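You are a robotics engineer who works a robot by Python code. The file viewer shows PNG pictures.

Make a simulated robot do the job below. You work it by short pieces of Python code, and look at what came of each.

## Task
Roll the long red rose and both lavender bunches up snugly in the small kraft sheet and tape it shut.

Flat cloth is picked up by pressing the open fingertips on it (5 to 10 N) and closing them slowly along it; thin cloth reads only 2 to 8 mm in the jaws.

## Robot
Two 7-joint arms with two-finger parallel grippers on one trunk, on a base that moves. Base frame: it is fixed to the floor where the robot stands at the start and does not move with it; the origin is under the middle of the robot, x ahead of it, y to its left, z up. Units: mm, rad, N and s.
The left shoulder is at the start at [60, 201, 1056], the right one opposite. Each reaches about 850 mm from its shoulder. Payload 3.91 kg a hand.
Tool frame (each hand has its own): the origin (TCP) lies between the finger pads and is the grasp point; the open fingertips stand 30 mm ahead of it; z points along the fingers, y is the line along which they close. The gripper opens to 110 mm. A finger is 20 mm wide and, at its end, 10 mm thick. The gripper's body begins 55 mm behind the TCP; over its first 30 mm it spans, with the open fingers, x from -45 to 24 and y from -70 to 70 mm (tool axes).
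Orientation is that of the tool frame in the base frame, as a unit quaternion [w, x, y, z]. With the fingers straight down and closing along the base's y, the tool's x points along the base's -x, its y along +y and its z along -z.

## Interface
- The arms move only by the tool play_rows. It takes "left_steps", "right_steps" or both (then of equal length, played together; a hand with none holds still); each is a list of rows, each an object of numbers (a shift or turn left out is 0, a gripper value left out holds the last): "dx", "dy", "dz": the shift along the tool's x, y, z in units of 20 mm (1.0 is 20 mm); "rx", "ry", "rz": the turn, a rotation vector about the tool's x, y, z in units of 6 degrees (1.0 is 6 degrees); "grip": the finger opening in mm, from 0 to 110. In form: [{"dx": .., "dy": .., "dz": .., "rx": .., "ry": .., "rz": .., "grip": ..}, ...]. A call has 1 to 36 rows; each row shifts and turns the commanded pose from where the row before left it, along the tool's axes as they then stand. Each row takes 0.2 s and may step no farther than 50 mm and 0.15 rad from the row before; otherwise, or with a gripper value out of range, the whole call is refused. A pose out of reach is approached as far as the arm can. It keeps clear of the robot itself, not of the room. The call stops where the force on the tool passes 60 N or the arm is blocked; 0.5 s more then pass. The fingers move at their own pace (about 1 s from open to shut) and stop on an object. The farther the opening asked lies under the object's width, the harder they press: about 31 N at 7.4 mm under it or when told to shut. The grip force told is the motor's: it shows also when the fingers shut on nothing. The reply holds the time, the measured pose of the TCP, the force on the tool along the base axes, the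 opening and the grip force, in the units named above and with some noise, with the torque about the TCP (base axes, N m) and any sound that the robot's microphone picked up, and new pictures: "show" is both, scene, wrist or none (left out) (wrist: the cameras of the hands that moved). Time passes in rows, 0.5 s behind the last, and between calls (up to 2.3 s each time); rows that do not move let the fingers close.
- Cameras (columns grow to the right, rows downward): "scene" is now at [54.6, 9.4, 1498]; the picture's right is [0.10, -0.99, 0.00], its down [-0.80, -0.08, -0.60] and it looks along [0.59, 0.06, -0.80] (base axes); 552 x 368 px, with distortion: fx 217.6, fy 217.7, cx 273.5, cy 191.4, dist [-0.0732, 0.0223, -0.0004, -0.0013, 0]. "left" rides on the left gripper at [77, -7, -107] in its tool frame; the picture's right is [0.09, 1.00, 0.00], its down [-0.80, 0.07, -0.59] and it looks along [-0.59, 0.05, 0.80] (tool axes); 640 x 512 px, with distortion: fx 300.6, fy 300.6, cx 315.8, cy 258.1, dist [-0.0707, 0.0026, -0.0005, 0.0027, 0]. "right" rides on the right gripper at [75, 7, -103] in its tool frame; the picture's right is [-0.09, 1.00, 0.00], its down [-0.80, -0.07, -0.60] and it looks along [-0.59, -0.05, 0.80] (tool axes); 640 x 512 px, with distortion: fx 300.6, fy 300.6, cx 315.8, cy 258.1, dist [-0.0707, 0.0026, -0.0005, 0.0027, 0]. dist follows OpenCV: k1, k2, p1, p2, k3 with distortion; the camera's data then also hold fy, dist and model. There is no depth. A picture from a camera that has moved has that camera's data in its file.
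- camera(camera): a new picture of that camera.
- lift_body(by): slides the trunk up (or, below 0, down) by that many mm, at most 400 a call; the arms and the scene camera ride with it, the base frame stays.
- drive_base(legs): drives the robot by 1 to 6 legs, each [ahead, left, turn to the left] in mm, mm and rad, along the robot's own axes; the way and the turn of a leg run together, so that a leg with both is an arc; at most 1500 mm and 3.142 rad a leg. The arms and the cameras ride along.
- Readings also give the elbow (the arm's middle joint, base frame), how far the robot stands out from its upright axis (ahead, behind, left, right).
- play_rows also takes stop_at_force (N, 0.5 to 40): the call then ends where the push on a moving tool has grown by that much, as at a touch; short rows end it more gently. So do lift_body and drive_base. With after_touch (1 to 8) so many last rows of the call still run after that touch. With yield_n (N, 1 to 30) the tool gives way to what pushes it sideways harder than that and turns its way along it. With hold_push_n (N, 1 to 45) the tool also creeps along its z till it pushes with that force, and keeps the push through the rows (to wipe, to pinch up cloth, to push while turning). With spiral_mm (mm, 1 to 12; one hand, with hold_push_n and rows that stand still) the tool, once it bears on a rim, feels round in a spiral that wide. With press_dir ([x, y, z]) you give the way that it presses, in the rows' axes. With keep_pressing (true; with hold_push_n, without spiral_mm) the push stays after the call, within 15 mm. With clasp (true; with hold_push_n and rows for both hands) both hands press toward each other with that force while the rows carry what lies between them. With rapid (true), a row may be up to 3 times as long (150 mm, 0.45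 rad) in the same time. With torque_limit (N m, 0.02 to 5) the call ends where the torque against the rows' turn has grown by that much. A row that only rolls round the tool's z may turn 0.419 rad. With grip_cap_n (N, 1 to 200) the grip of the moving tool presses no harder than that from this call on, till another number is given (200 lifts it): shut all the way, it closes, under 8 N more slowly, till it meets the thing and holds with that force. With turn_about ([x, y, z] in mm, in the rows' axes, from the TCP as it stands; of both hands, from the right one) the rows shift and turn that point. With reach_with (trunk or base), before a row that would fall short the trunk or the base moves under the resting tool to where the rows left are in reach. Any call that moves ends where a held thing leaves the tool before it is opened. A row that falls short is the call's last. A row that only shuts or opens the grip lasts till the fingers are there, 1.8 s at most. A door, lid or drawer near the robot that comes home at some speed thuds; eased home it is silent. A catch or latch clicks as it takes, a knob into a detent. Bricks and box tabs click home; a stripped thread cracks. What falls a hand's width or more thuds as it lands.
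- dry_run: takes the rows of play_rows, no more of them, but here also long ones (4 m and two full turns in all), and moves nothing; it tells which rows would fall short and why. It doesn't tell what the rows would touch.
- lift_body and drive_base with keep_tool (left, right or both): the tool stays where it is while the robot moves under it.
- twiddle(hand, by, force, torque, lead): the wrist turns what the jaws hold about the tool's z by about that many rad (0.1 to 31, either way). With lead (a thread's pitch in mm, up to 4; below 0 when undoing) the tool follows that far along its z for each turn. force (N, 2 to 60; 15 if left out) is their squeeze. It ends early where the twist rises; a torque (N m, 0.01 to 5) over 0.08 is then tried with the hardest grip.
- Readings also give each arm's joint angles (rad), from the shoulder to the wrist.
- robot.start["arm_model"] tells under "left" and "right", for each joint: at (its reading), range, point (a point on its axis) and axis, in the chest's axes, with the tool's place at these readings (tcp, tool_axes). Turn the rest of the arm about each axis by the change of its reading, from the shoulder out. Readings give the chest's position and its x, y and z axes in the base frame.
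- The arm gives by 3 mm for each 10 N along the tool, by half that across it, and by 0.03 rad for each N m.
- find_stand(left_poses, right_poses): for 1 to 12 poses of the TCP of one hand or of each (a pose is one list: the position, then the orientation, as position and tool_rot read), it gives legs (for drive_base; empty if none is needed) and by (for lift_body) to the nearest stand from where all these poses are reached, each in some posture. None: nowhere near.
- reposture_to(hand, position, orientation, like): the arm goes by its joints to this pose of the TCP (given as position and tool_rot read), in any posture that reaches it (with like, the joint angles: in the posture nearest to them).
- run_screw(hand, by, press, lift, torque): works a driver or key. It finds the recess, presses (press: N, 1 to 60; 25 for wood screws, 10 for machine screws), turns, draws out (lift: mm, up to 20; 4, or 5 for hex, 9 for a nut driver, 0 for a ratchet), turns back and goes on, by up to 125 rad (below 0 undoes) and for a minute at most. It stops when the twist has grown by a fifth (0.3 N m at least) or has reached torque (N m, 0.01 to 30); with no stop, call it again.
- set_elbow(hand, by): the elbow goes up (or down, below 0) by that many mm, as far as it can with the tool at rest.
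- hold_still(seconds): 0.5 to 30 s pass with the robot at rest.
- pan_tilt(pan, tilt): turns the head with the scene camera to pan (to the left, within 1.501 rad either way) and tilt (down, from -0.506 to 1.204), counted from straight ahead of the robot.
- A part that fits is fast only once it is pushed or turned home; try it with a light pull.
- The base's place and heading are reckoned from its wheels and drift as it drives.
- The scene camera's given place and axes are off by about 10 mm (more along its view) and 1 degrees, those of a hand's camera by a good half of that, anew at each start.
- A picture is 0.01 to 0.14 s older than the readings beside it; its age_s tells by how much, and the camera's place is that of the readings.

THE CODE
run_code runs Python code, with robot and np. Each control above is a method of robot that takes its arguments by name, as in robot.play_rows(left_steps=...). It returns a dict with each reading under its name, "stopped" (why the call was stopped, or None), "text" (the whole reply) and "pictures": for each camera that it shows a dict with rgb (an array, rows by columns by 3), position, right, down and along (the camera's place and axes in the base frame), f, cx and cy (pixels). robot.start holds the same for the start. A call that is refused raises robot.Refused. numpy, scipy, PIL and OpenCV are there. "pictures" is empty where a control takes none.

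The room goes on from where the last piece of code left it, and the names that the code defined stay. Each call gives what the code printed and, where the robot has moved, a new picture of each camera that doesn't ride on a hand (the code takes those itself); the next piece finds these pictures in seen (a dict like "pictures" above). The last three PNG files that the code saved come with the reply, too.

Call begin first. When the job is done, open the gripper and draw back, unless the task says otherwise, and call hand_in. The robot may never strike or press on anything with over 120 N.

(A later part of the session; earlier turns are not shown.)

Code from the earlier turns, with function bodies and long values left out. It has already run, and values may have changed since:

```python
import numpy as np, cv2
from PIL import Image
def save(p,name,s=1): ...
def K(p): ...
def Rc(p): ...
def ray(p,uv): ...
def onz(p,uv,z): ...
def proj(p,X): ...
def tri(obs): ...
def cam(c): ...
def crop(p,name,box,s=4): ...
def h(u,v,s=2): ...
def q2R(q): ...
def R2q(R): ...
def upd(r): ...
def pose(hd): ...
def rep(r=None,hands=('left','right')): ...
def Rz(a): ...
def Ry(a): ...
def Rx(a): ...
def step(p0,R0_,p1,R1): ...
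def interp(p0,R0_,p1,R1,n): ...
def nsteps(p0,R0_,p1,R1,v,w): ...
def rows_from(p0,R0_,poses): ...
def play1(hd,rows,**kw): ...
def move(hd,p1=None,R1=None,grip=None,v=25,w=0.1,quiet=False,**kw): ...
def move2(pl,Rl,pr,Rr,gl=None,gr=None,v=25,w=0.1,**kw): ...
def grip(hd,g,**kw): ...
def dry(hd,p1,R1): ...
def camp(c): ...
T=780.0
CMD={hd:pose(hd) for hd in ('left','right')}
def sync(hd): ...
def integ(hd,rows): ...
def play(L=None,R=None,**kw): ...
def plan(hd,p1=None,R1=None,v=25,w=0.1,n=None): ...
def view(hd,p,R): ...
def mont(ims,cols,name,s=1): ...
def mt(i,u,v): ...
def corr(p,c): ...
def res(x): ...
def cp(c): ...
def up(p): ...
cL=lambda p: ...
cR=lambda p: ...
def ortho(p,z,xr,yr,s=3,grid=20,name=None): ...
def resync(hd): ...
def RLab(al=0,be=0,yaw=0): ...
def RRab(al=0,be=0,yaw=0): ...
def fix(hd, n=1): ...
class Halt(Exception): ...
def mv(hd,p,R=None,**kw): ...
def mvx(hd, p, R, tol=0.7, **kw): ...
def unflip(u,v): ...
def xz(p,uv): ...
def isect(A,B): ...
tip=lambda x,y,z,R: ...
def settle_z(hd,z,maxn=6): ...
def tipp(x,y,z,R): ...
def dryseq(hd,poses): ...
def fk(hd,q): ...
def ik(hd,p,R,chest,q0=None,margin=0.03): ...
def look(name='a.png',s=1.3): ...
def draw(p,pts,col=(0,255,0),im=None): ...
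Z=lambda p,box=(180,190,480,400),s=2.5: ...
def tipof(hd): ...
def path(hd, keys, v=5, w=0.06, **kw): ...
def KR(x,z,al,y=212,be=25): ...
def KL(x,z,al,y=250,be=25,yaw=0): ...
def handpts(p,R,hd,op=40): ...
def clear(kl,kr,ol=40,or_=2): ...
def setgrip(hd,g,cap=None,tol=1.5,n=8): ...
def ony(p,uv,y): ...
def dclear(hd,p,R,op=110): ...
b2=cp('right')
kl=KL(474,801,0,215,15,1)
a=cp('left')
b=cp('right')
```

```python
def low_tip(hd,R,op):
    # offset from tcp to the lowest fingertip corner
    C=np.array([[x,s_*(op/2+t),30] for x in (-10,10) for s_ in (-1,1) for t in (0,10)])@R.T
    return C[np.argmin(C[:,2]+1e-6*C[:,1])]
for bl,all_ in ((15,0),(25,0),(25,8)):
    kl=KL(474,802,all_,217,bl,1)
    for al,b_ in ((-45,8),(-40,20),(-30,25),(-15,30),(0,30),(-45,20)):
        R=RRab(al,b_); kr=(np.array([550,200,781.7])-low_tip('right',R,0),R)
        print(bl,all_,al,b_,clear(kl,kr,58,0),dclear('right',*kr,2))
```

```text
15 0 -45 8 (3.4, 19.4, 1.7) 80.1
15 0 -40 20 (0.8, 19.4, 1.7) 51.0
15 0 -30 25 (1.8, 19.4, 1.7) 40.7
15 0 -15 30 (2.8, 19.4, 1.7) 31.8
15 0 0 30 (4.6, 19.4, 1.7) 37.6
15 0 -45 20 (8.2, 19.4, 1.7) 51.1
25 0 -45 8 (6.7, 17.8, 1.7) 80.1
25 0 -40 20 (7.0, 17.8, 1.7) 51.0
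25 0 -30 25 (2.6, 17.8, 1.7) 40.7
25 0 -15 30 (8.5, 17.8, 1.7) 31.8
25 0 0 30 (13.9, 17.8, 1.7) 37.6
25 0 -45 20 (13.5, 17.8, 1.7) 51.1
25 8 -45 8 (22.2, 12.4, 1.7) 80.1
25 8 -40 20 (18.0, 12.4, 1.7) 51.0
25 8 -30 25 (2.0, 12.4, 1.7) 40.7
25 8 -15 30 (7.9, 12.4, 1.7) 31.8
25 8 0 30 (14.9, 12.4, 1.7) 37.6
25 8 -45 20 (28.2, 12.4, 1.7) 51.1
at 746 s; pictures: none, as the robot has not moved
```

```python
path('left',[KL(473,798,8,217,25,1)],v=2,w=0.03)
Rr=RRab(-45,8); off=low_tip('right',Rr,0)
mv('right',[560,130,900],RRab(-25,5),grip=0,grip_cap_n=200,v=15)
mv('right',np.array([556,198,830])-off,Rr,v=12)
mvx('right',np.array([551,200,790])-off,Rr,v=6)
r=mv('right',np.array([551,200,777])-off,Rr,v=1,stop_at_force=2.5)
print(pose('right')[0]+off)
p,R=CMD['right']; mv('right',p+[0,0,-0.8],R)
a0,b0=cp('left'),cp('right')
p,R=CMD['right']; mv('right',p+[15,0,0],R,v=2)
a,b=cp('left'),cp('right'); mont([up(a0),up(b0),up(a),up(b)],2,'a.png',1.1)
```

```text
left p [469.6 228.6 826.3] z [ 0.13 -0.42 -0.9 ] y [0.99 0.02 0.14] F [0.4, 0.1, -0.2] open 58.0 gf 0.0
right p [561.4 128.7 899.7] z [-0.42  0.08 -0.9 ] y [-0.91 -0.    0.42] F [-0.6, 0.2, 0.6] open 0.1 gf 24.3
right p [571.7 204.3 859.7] z [-0.7   0.14 -0.7 ] y [-0.71 -0.01  0.7 ] F [-0.3, -0.3, 1.2] open 0.1 gf 24.4
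right p [565.6 206.7 820.2] z [-0.7   0.14 -0.71] y [-0.71 -0.01  0.7 ] F [0.4, 0.6, -0.6] open 0.1 gf 24.8
right p [567.  207.5 810.1] z [-0.7   0.14 -0.7 ] y [-0.71 -0.    0.71] F [0.4, 0.8, 0.1] open 0.1 gf 24.1
STOPPED stopped in row 12 (right hand): the force on the tool changed by as much as was asked; the commanded pose now lies on the row's line, as far along as the tool got
[552.08020738 201.77251234 781.03807176]
right p [567.2 207.5 809.7] z [-0.7   0.14 -0.7 ] y [-0.71 -0.    0.71] F [-0.7, -0.7, 1.9] open 0.1 gf 25.1
right p [581.4 207.2 808.3] z [-0.7   0.14 -0.7 ] y [-0.71 -0.    0.71] F [-1.2, -0.1, 3.3] open 0.1 gf 24.5
at 759 s; pictures: scene, a.png
```

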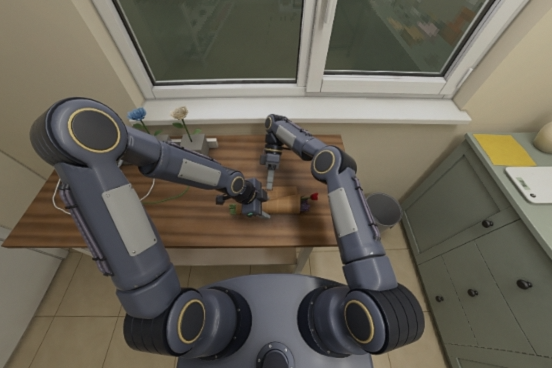

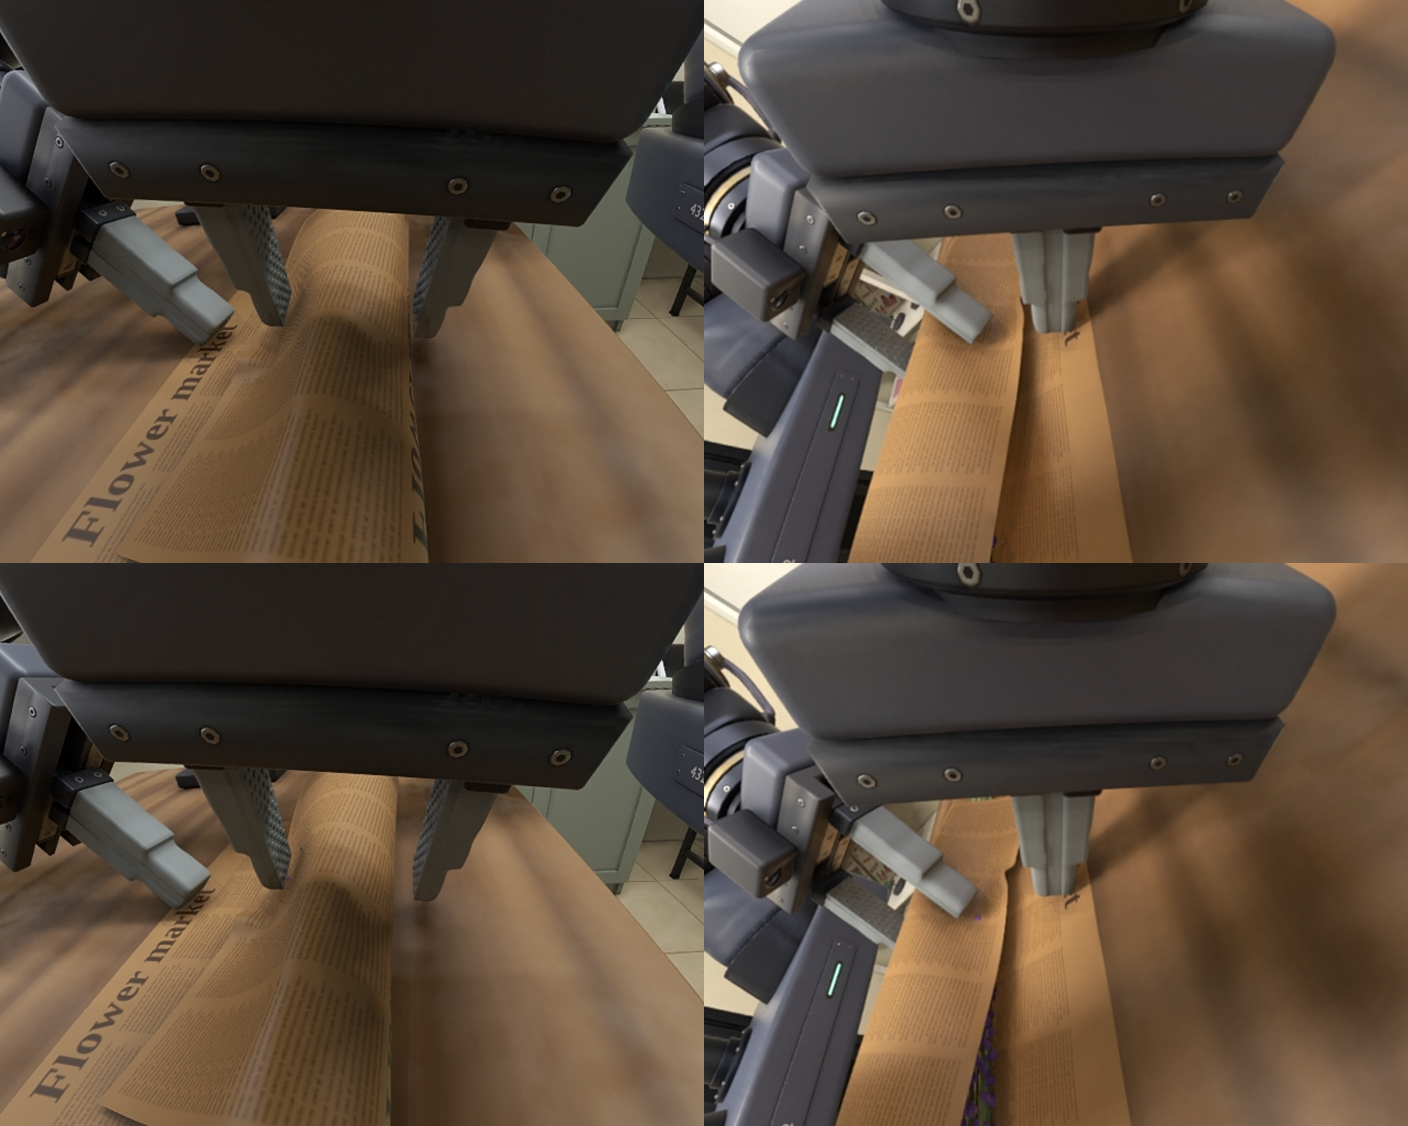

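```python
p,R=CMD['left']; mv('left',p+[0,0,-3],R,v=1.5)
p,R=CMD['right']; mv('right',p+[16,0,0.3],R,v=2)
rep()
a,b=cp('left'),cp('right'); mont([up(a),up(b)],2,'a.png',1.3)
```

```text
left p [470.8 230.8 826.2] z [ 0.14 -0.42 -0.89] y [0.99 0.02 0.14] F [0.8, 0.1, 3.0] open 58.3 gf 0.7
right p [596.4 205.  810.1] z [-0.7   0.14 -0.7 ] y [-0.71 -0.    0.7 ] F [-0.2, 0.1, 0.4] open 0.1 gf 24.1
  >> right hand out of reach, approached as far as the arm can: row 9 (row 9: joint 6 at its end (1 is at the shoulder); short by 3.0 mm and 0.0 rad)
left p [470.1 229.7 824.2] z [ 0.13 -0.42 -0.9 ] y [0.99 0.02 0.14] F [0.1, 0.1, -0.9] open 57.9 gf 0.0
right p [596.4 205.  810.1] z [-0.7   0.14 -0.7 ] y [-0.71 -0.    0.7 ] F [-0.2, 0.1, 0.4] open 0.1 gf 24.1
  >> right hand out of reach, approached as far as the arm can: row 9 (row 9: joint 6 at its end (1 is at the shoulder); short by 3.0 mm and 0.0 rad)
at 762 s; pictures: scene, a.png
```

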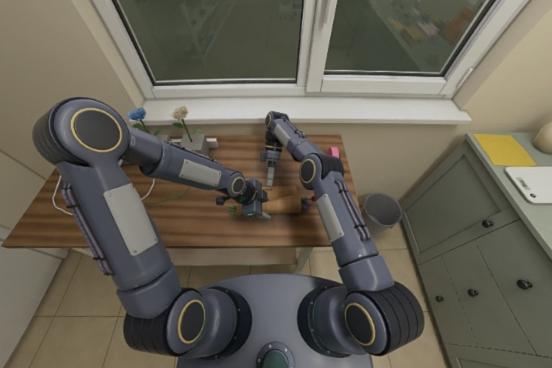

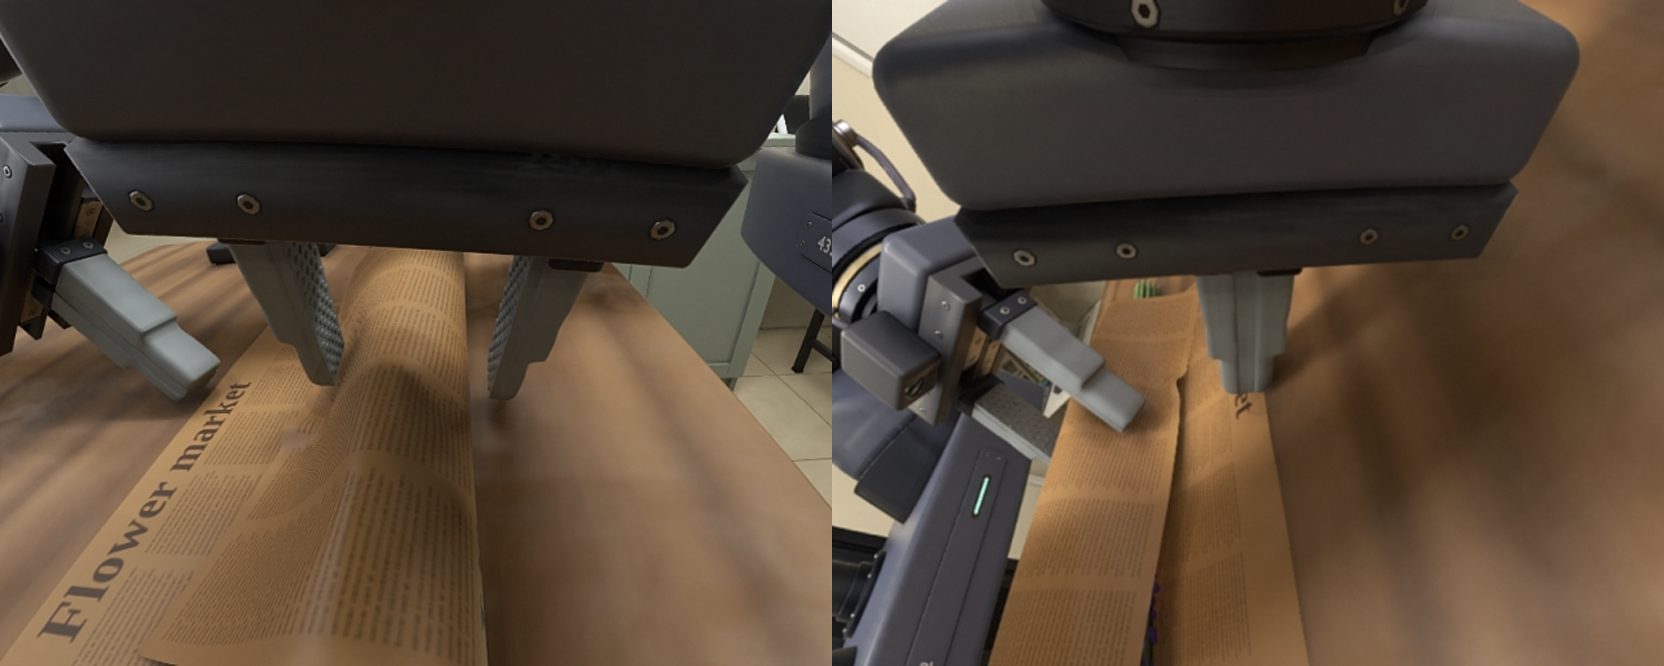

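```python
sync('right')
p,R=CMD['right']; mv('right',p+[-5,-10,40],RRab(-35,10),v=10)
mv('right',[520,110,920],RRab(0,5),v=20,grip=110)
mv('right',[490,90,930],RRab(0,0),v=20)
b2=cp('right')
ortho(b2,T+1,(420,620),(10,260),s=3.2,name='b.png')
mv('right',[470,-12,905],RRab(0,45),v=20)
mv('right',[470,-12,850],RRab(0,52),v=15)
b=cp('right'); Image.fromarray(Z(b,(230,230,450,360),5)).save('a.png')
```

```text
right p [588.9 195.5 848.6] z [-0.56  0.17 -0.81] y [-0.82  0.01  0.57] F [-0.2, 0.0, -0.3] open 0.1 gf 24.1
right p [518.7 111.5 918.9] z [ 0.    0.09 -1.  ] y [-1.  0. -0.] F [-0.7, 0.0, 0.4] open 109.8 gf 0.1
right p [486.2  92.3 928.6] z [ 0.  0. -1.] y [-1.  0. -0.] F [-0.6, -0.3, -0.1] open 109.8 gf 0.2
right p [469.4 -12.3 904.3] z [ 0.01  0.71 -0.71] y [-1.    0.01 -0.  ] F [-0.3, 0.9, -0.4] open 109.8 gf 0.0
right p [467.2 -10.8 848.6] z [ 0.01  0.79 -0.62] y [-1.    0.   -0.01] F [-0.4, 0.9, 0.2] open 109.8 gf 0.0
at 771 s; pictures: scene, b.png, a.png
```

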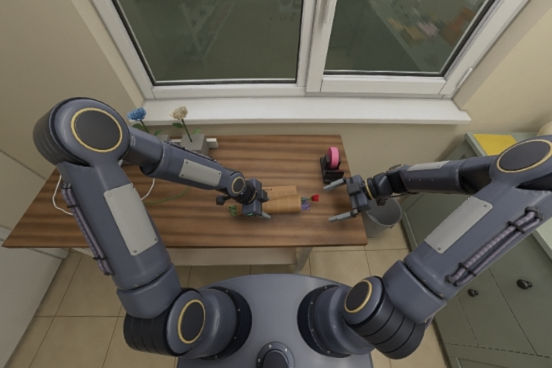

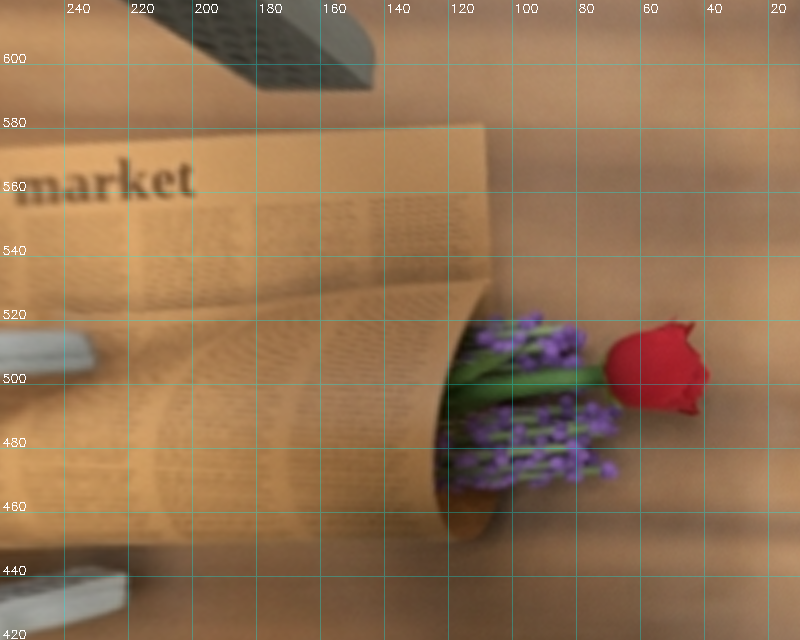

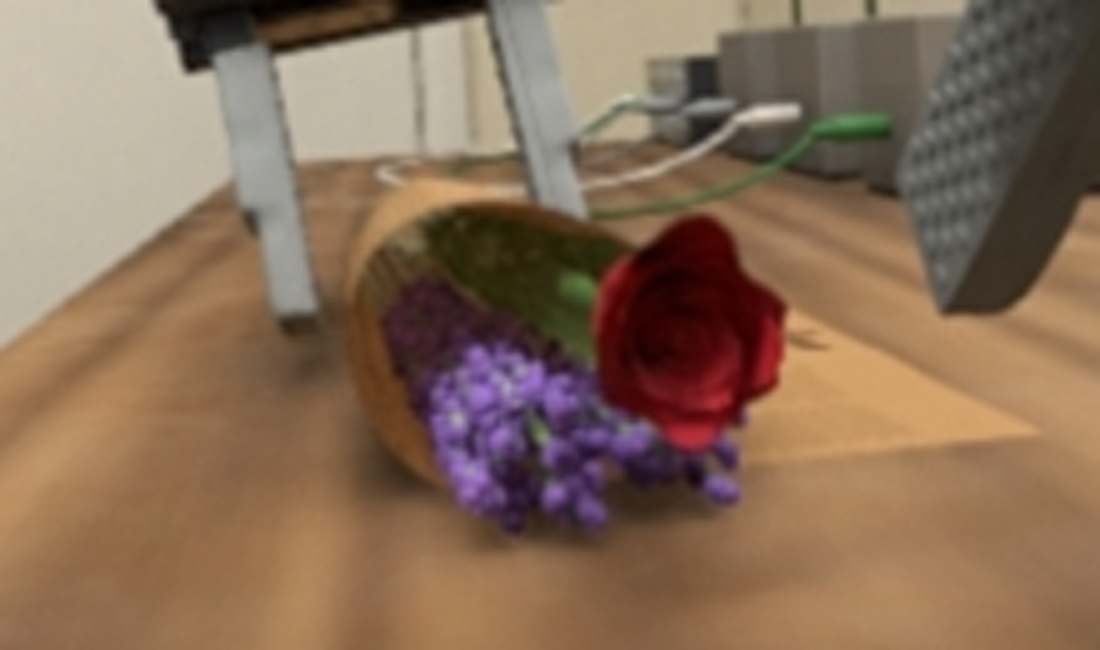

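```python
path('left',[KL(476,800,0,213,5,3)],v=2,w=0.04)
r=play1('left',[{'grip':62},{}])
path('left',[KL(478,793,-3,212,3,3),KL(479,787.5,-3,212,3,3)],v=2,w=0.04)
Zb=lambda p:Z(p,(215,225,435,365),3.2)
ims=[Zb(cp('right'))]
r=play1('left',[{'grip':52},{},{'grip':36},{},{},{}],grip_cap_n=8); rep(r,('left',))
ims.append(Zb(cp('right')))
path('left',[KL(470,794,12,212,3,2),KL(455,802,30,212,3,1)],v=4,w=0.06)
ims.append(Zb(cp('right')))
r=play1('left',[{'grip':50},{},{}]); rep(r,('left',))
ims.append(Zb(cp('right')))
mont(ims,2,'a.png'); Image.fromarray(up(cp('left'))).save('b.png')
```

```text
left p [477.5 215.1 831.3] z [ 0.   -0.09 -1.  ] y [ 1.    0.05 -0.  ] F [0.3, -0.1, -0.4] open 57.9 gf 0.1
left p [481.3 213.4 818.9] z [-0.04 -0.06 -1.  ] y [ 1.    0.06 -0.05] F [-0.5, 0.3, -0.5] open 62.2 gf 0.0
left p [481.4 213.3 821.6] z [-0.05 -0.06 -1.  ] y [ 1.    0.06 -0.05] F [-0.6, -0.8, 3.9] open 45.0 gf 9.6
left p [440.7 214.  828.6] z [ 0.5  -0.05 -0.86] y [0.86 0.02 0.5 ] F [-0.5, 0.8, -0.1] open 44.3 gf 6.9
left p [440.2 213.8 828.3] z [ 0.5  -0.04 -0.86] y [0.86 0.02 0.5 ] F [-0.4, -0.8, -0.1] open 50.0 gf 0.0
at 784 s; pictures: scene, a.png, b.png
```

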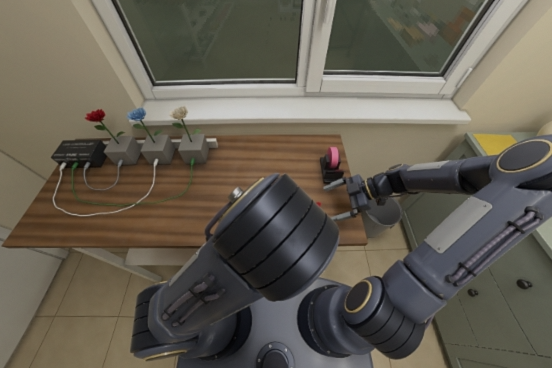

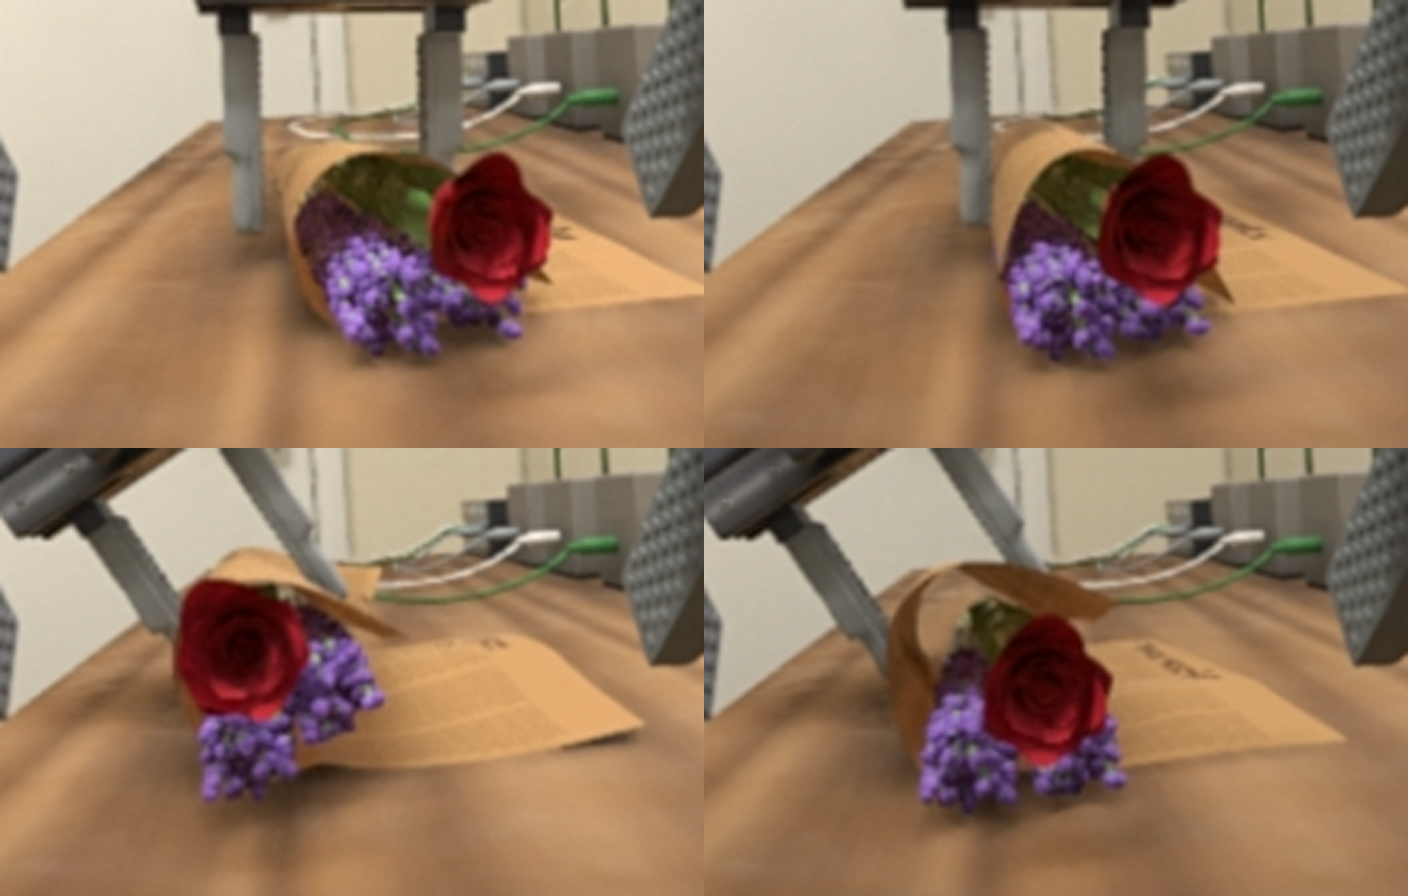

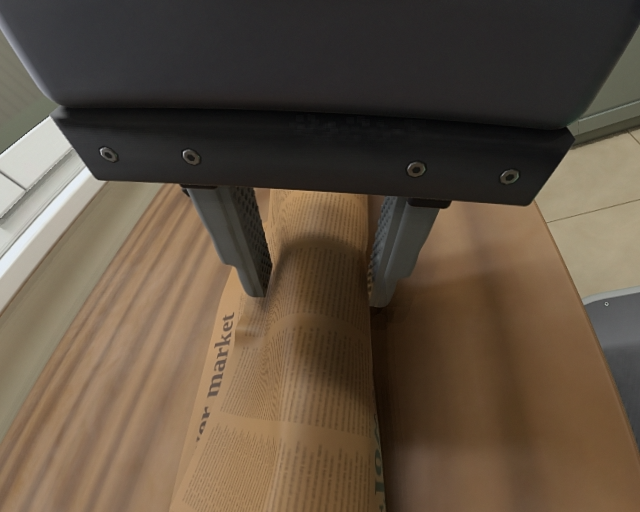

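```python
r=play1('left',[{'grip':56},{}])
path('left',[KL(458,803,15,213,8,1),KL(462,800,4,214,15,1)],v=2,w=0.04)
b=cp('right'); Image.fromarray(Z(b,(215,225,435,365),4)).save('a.png')
mv('right',[470,-12,905],RRab(0,45),v=20)
mv('right',[480,90,930],RRab(0,0),v=20)
b2=cp('right')
ortho(b2,T+1,(400,600),(10,260),s=3.2,name='b.png')
a=cp('left'); Image.fromarray(up(a)).save('c.png')
```

```text
left p [463.1 221.1 829.8] z [ 0.07 -0.26 -0.96] y [1.   0.02 0.07] F [-0.7, 0.9, -0.8] open 56.1 gf 0.1
right p [466.7 -11.  904.9] z [ 0.    0.7  -0.71] y [-1.  0. -0.] F [-0.6, -0.1, 0.2] open 109.8 gf 0.1
right p [477.   91.  930.6] z [ 0. -0. -1.] y [-1.  0. -0.] F [0.0, 0.0, 0.4] open 109.8 gf 0.0
at 792 s; pictures: scene, a.png, b.png, c.png
```

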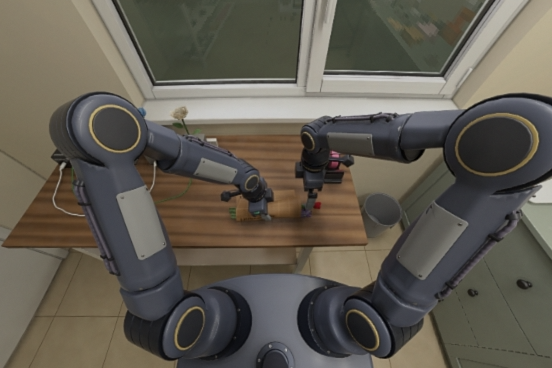

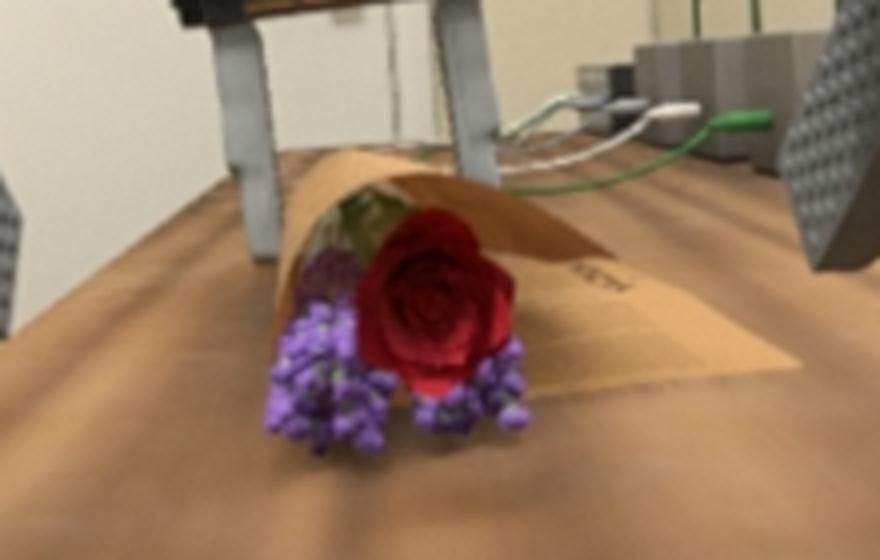

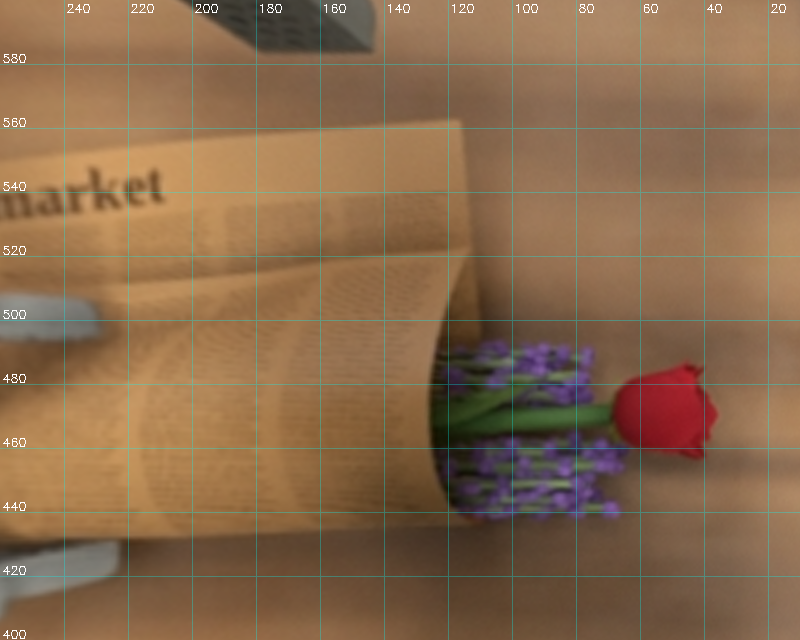

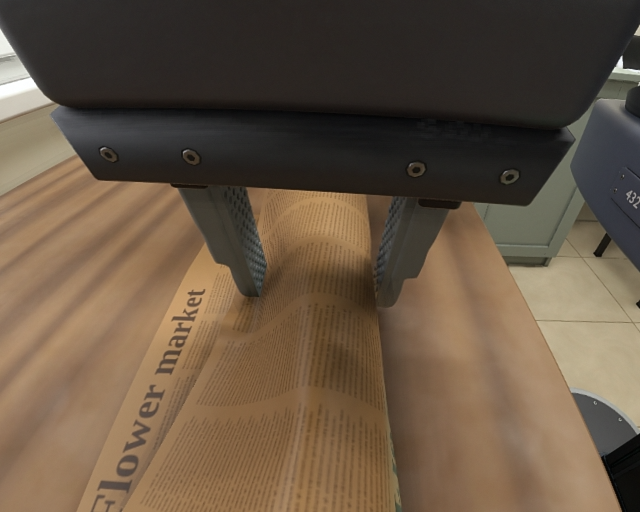

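```python
path('left',[KL(462,806,4,225,22,1),KL(462,805,4,250,29,1)],v=3,w=0.04)
yaw=4.6; Rs=RRab(0,0,yaw); ex=np.array([np.cos(np.radians(yaw)),np.sin(np.radians(yaw)),0])
E=np.array([557.3,183,780.]); w0=34
c=E+ex*(3-w0/2)
print(clear(CMD['left'],(c+[0,0,30],Rs),56,w0))
mv('right',c+[10,-20,100],Rs,grip=w0)
mvx('right',c+[0,0,42],Rs,v=10)
b=cp('right'); ortho(b,T+1,(480,600),(100,240),s=5,grid=10,name='b.png'); Image.fromarray(up(b)).save('a.png')
```

```text
left p [460.6 265.1 832.8] z [ 0.07 -0.48 -0.87] y [1.   0.02 0.07] F [-0.3, 0.0, 0.9] open 56.1 gf 0.0
(27.4, 17.5, 0.0)
right p [550.9 166.9 879.7] z [-0.  0. -1.] y [-1.   -0.07 -0.  ] F [0.2, 0.1, -0.8] open 34.3 gf 0.0
right p [541.3 182.8 821.7] z [ 0.  0. -1.] y [-1.   -0.08 -0.  ] F [-0.2, 0.0, -0.1] open 34.3 gf 0.1
at 799 s; pictures: scene, b.png, a.png
```

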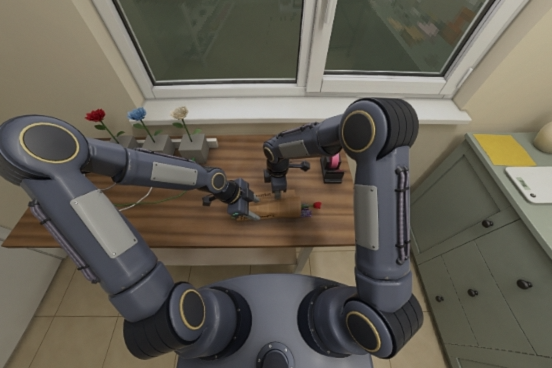

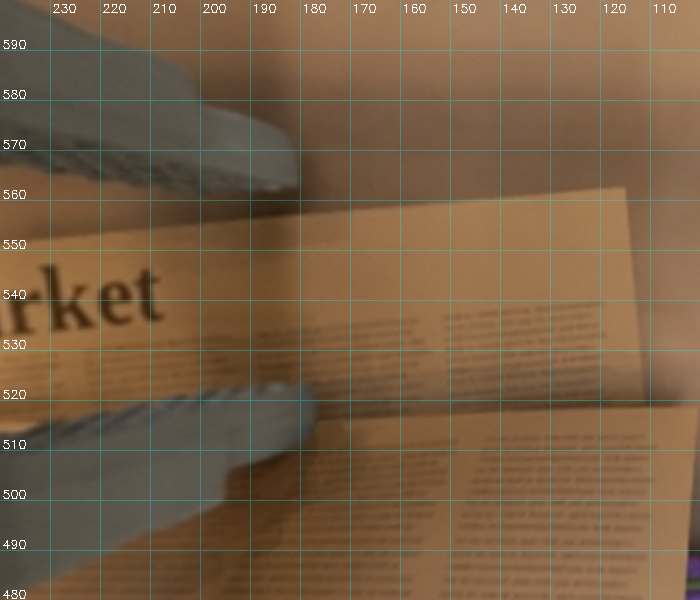

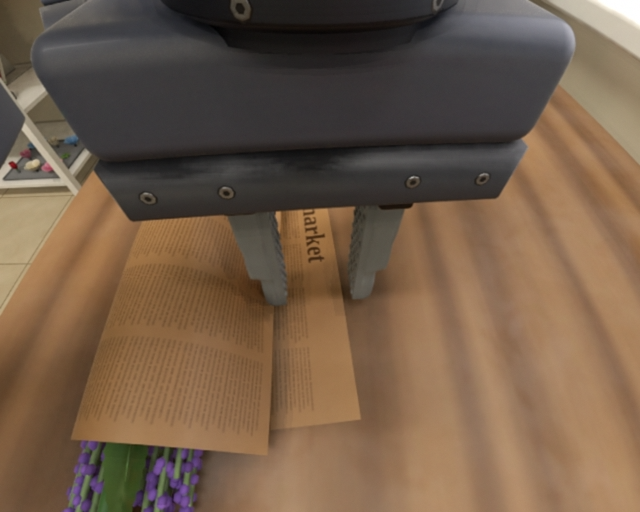

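```python
Rs=RRab(-1.8,0,yaw); w0=28
mvx('right',[547,183,821],Rs,grip=w0,v=4)
mvx('right',[546.7,183,815],Rs,v=3)
r=mv('right',[546.7,183,805],Rs,v=1,stop_at_force=3)
r=play1('right',[{}]*4,hold_push_n=4); rep(r,('right',))
b0=cp('right')
rows=[{'grip':24.5,'dy':0.04},{'dy':0.04},{},{'grip':21,'dy':0.04},{'dy':0.04},{},{}]
r=play1('right',rows,hold_push_n=4); rep(r,('right',))
b=cp('right');a=cp('left')
Zr=lambda p:Z(p,(220,200,420,460),2.8)
mont([Zr(b0),Zr(b)],2,'a.png'); Image.fromarray(up(a)).save('b.png')
```

```text
right p [546.2 182.5 819.7] z [-0.03  0.   -1.  ] y [-1.   -0.07  0.03] F [-0.7, -0.1, 0.3] open 28.4 gf 0.0
right p [546.9 183.4 814.2] z [-0.03  0.   -1.  ] y [-1.   -0.07  0.03] F [0.3, 0.0, 0.2] open 28.4 gf 0.0
right p [547.  183.1 811.3] z [-0.03  0.   -1.  ] y [-1.   -0.07  0.03] F [0.1, 0.5, -0.2] open 28.4 gf 0.0
STOPPED stopped in row 7 (right hand): the force on the tool changed by as much as was asked; the commanded pose now lies on the row's line, as far along as the tool got
right p [547.4 183.  811. ] z [-0.03 -0.   -1.  ] y [-1.   -0.07  0.03] F [-1.5, -1.3, 4.5] open 28.1 gf 0.1
right p [543.  183.7 809.9] z [-0.03 -0.   -1.  ] y [-1.   -0.07  0.03] F [0.4, 0.0, 2.7] open 20.8 gf 0.0
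at 807 s; pictures: scene, a.png, b.png
```

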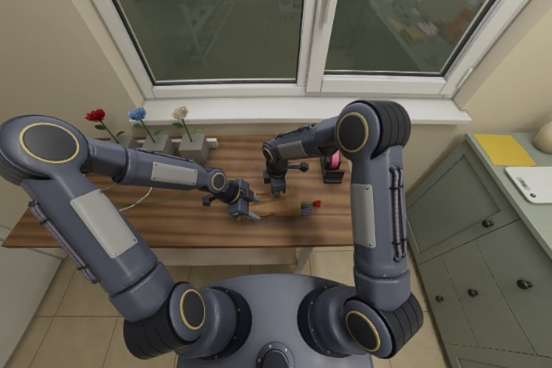

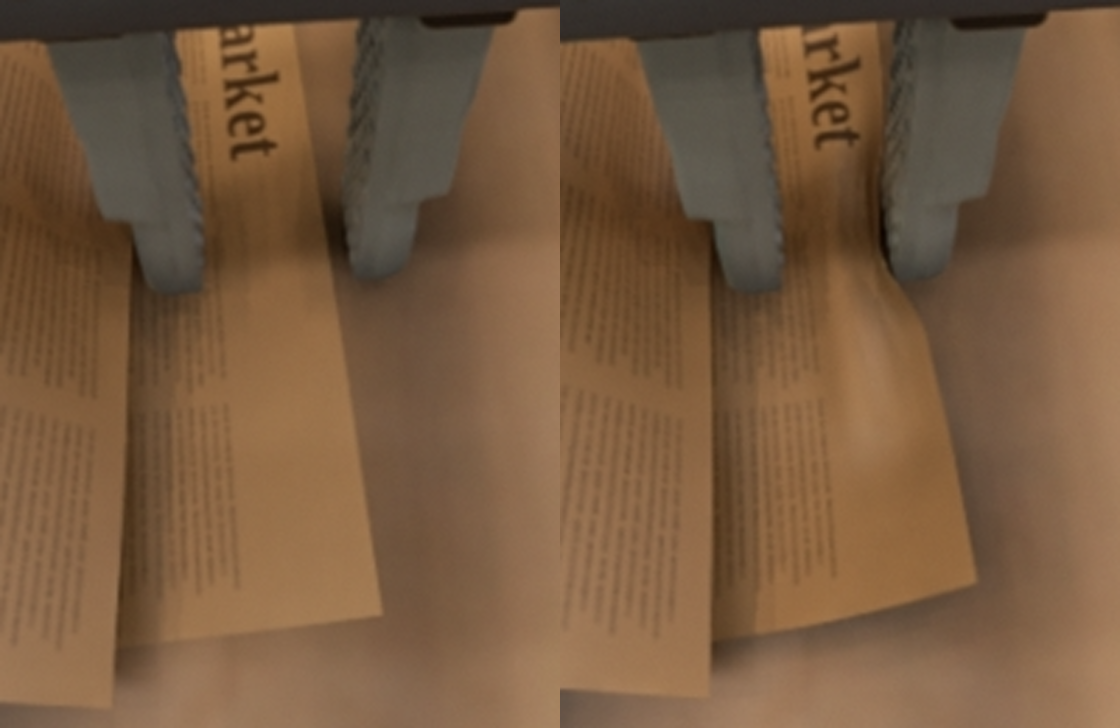

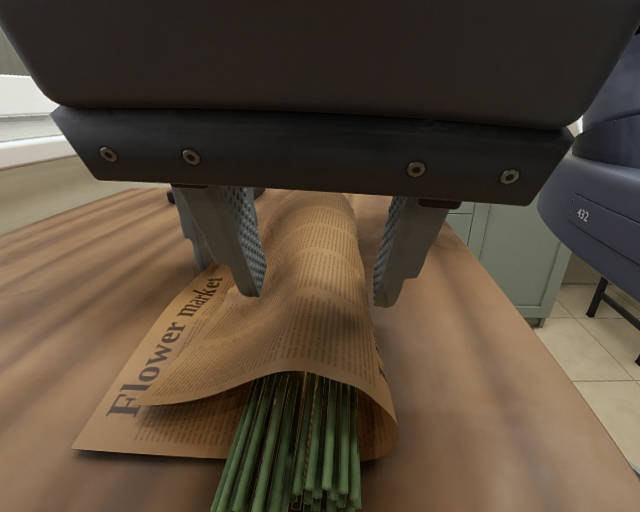

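```python
w=20.8
def pivot_pose(P,R,w): return np.array(P,float)-R@np.array([0,-(w/2+10),30]),R
p,R=pose('right'); P0=p+R@np.array([0,-(w/2+10),30]); print(P0)
sync('right')
path('right',[pivot_pose(P0+[-3,0,0.8],RRab(-12,0,yaw),w),pivot_pose(P0+[-6,0,1.5],RRab(-24,0,yaw),w)],v=2,w=0.05)
b0=cp('right')
path('right',[pivot_pose(P0+[-9,0,3],RRab(-40,0,yaw),w)],v=2,w=0.05)
b=cp('right');a=cp('left')
mont([Zr(b0),Zr(b)],2,'a.png'); Image.fromarray(up(a)).save('b.png')
```

```text
[562.53139908 185.15493714 779.36203006]
right p [550.7 183.8 815.3] z [-0.41 -0.03 -0.91] y [-0.91 -0.08  0.41] F [0.1, 0.3, -0.9] open 20.6 gf 0.1
right p [558.2 186.  818.4] z [-0.64 -0.05 -0.77] y [-0.76 -0.06  0.64] F [1.4, -0.5, -0.1] open 20.6 gf 0.0
at 811 s; pictures: scene, a.png, b.png
```

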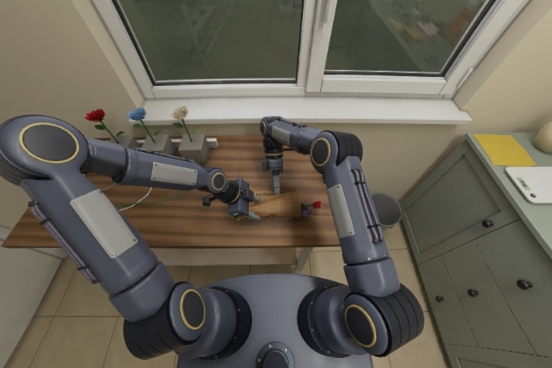

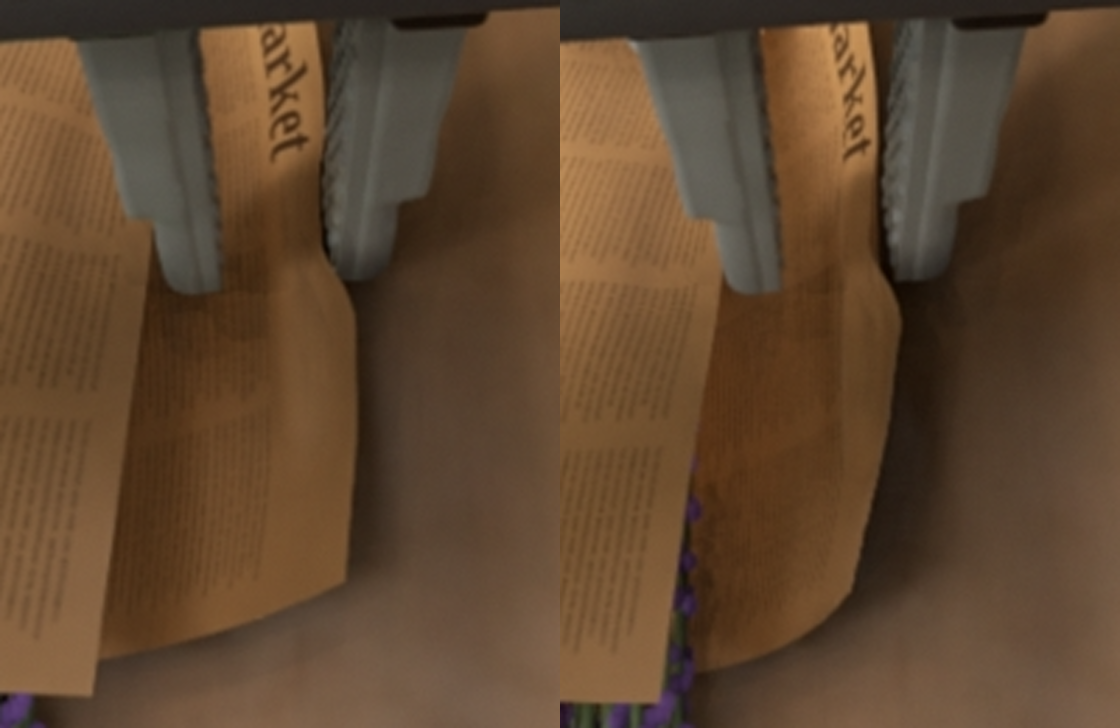

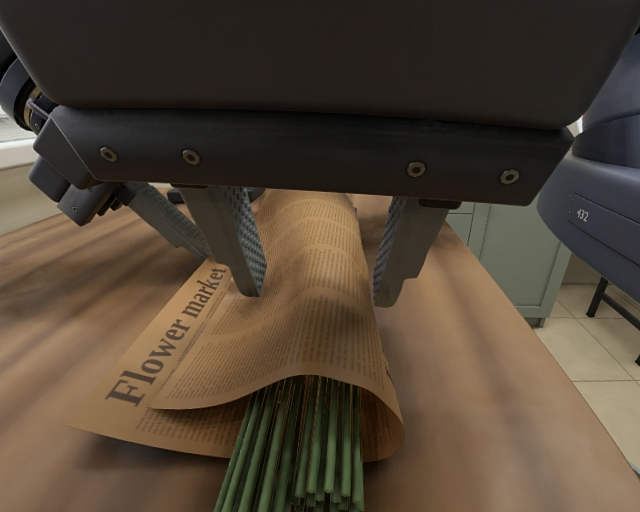

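```python
p,R=CMD['left']; mv('left',p+[0,0,8],R,v=3)
path('right',[pivot_pose(P0+[-12,0,14],RRab(-46,5,yaw),w),pivot_pose(P0+[-17,0,24],RRab(-52,10,yaw),w)],v=2,w=0.04)
b0=cp('right');a0=cp('left')
mont([Zr(b0)],1,'a.png'); Image.fromarray(up(a0)).save('b.png')
```

```text
left p [461.7 264.2 841.2] z [ 0.07 -0.48 -0.87] y [1.   0.02 0.07] F [0.1, -0.2, 0.3] open 56.1 gf 0.1
right p [558.3 180.  837.3] z [-0.79  0.1  -0.6 ] y [-0.61 -0.05  0.79] F [0.5, 0.2, 0.1] open 20.6 gf 0.1
at 815 s; pictures: scene, a.png, b.png
```

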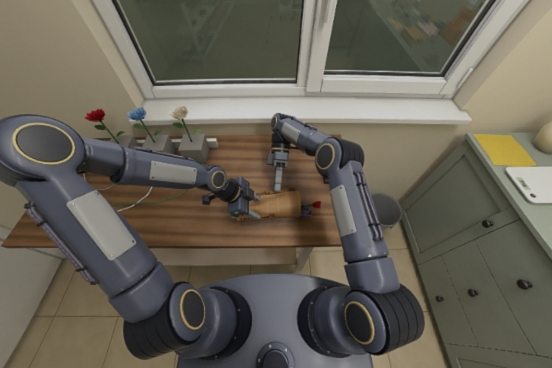

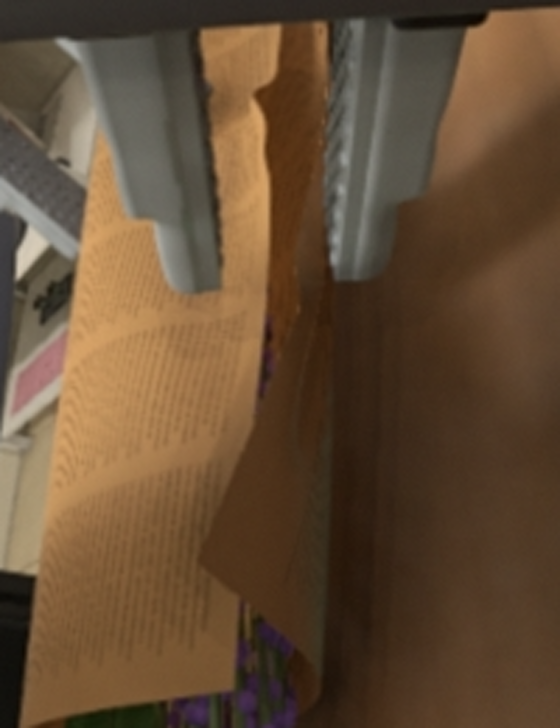

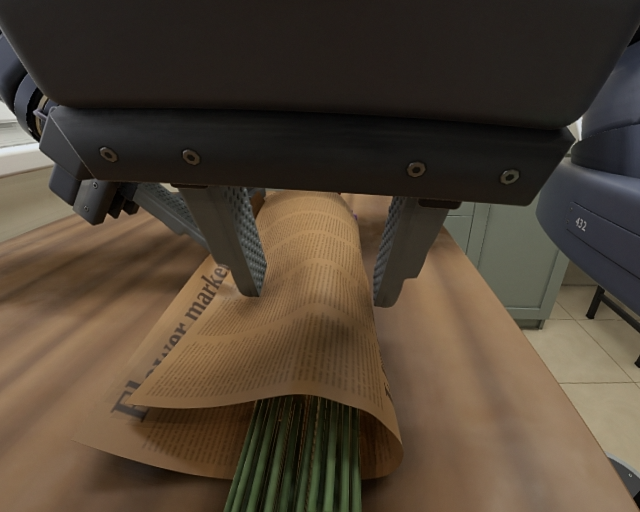

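```python
p,R=CMD['right']; mv('right',p+6*R[:,2]+2*R[:,1],R,v=2)
b0=cp('right')
p,R=CMD['right']; mv('right',p+6*R[:,2],R,v=2)
b=cp('right');a0=cp('left')
mont([Zr(b0),Zr(b)],2,'a.png'); Image.fromarray(up(a0)).save('b.png')
```

```text
right p [552.5 180.8 835.5] z [-0.79  0.1  -0.6 ] y [-0.61 -0.05  0.79] F [0.0, -0.3, 0.0] open 20.6 gf 0.1
right p [547.1 181.  832.7] z [-0.79  0.11 -0.6 ] y [-0.61 -0.05  0.79] F [0.6, 0.5, 0.3] open 20.8 gf 0.1
at 817 s; pictures: scene, a.png, b.png
```

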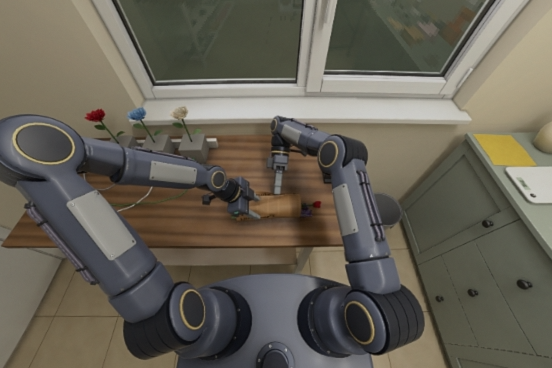

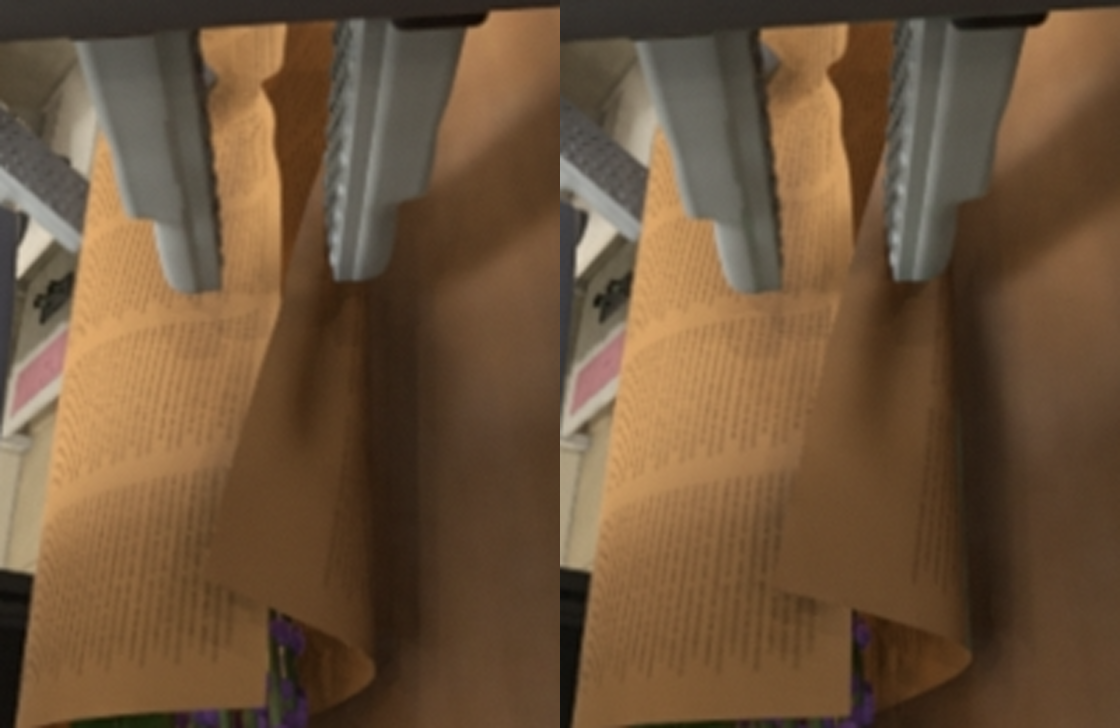

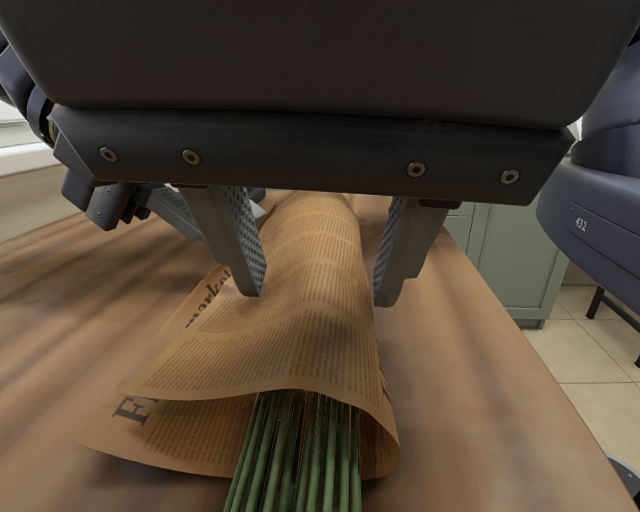

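```python
def corner_pose(P,R,w): return np.array(P,float)-R@np.array([0,-w/2,30]),R
p,R=CMD['right']; C0=p+R@np.array([0,-w/2,30]); print(C0)
path('right',[corner_pose(C0+[1,0,0],RRab(-30,10,yaw),w),corner_pose(C0+[2,0,-1],RRab(-14,10,yaw),w)],v=2,w=0.05)
b0=cp('right')
path('right',[corner_pose(C0+[2,0,-10],RRab(-14,10,yaw),w)],v=2,w=0.05)
b=cp('right');a0=cp('left')
mont([Zr(b0),Zr(b)],2,'a.png'); Image.fromarray(up(a0)).save('b.png')
```

```text
[528.71766946 185.8926485  805.54246078]
right p [528.6 180.2 835.9] z [-0.25  0.16 -0.96] y [-0.97 -0.08  0.24] F [0.5, -1.1, -0.3] open 20.7 gf 0.1
right p [528.2 179.6 827. ] z [-0.25  0.15 -0.96] y [-0.97 -0.08  0.24] F [0.4, -0.3, 0.6] open 20.7 gf 0.1
at 822 s; pictures: scene, a.png, b.png
```

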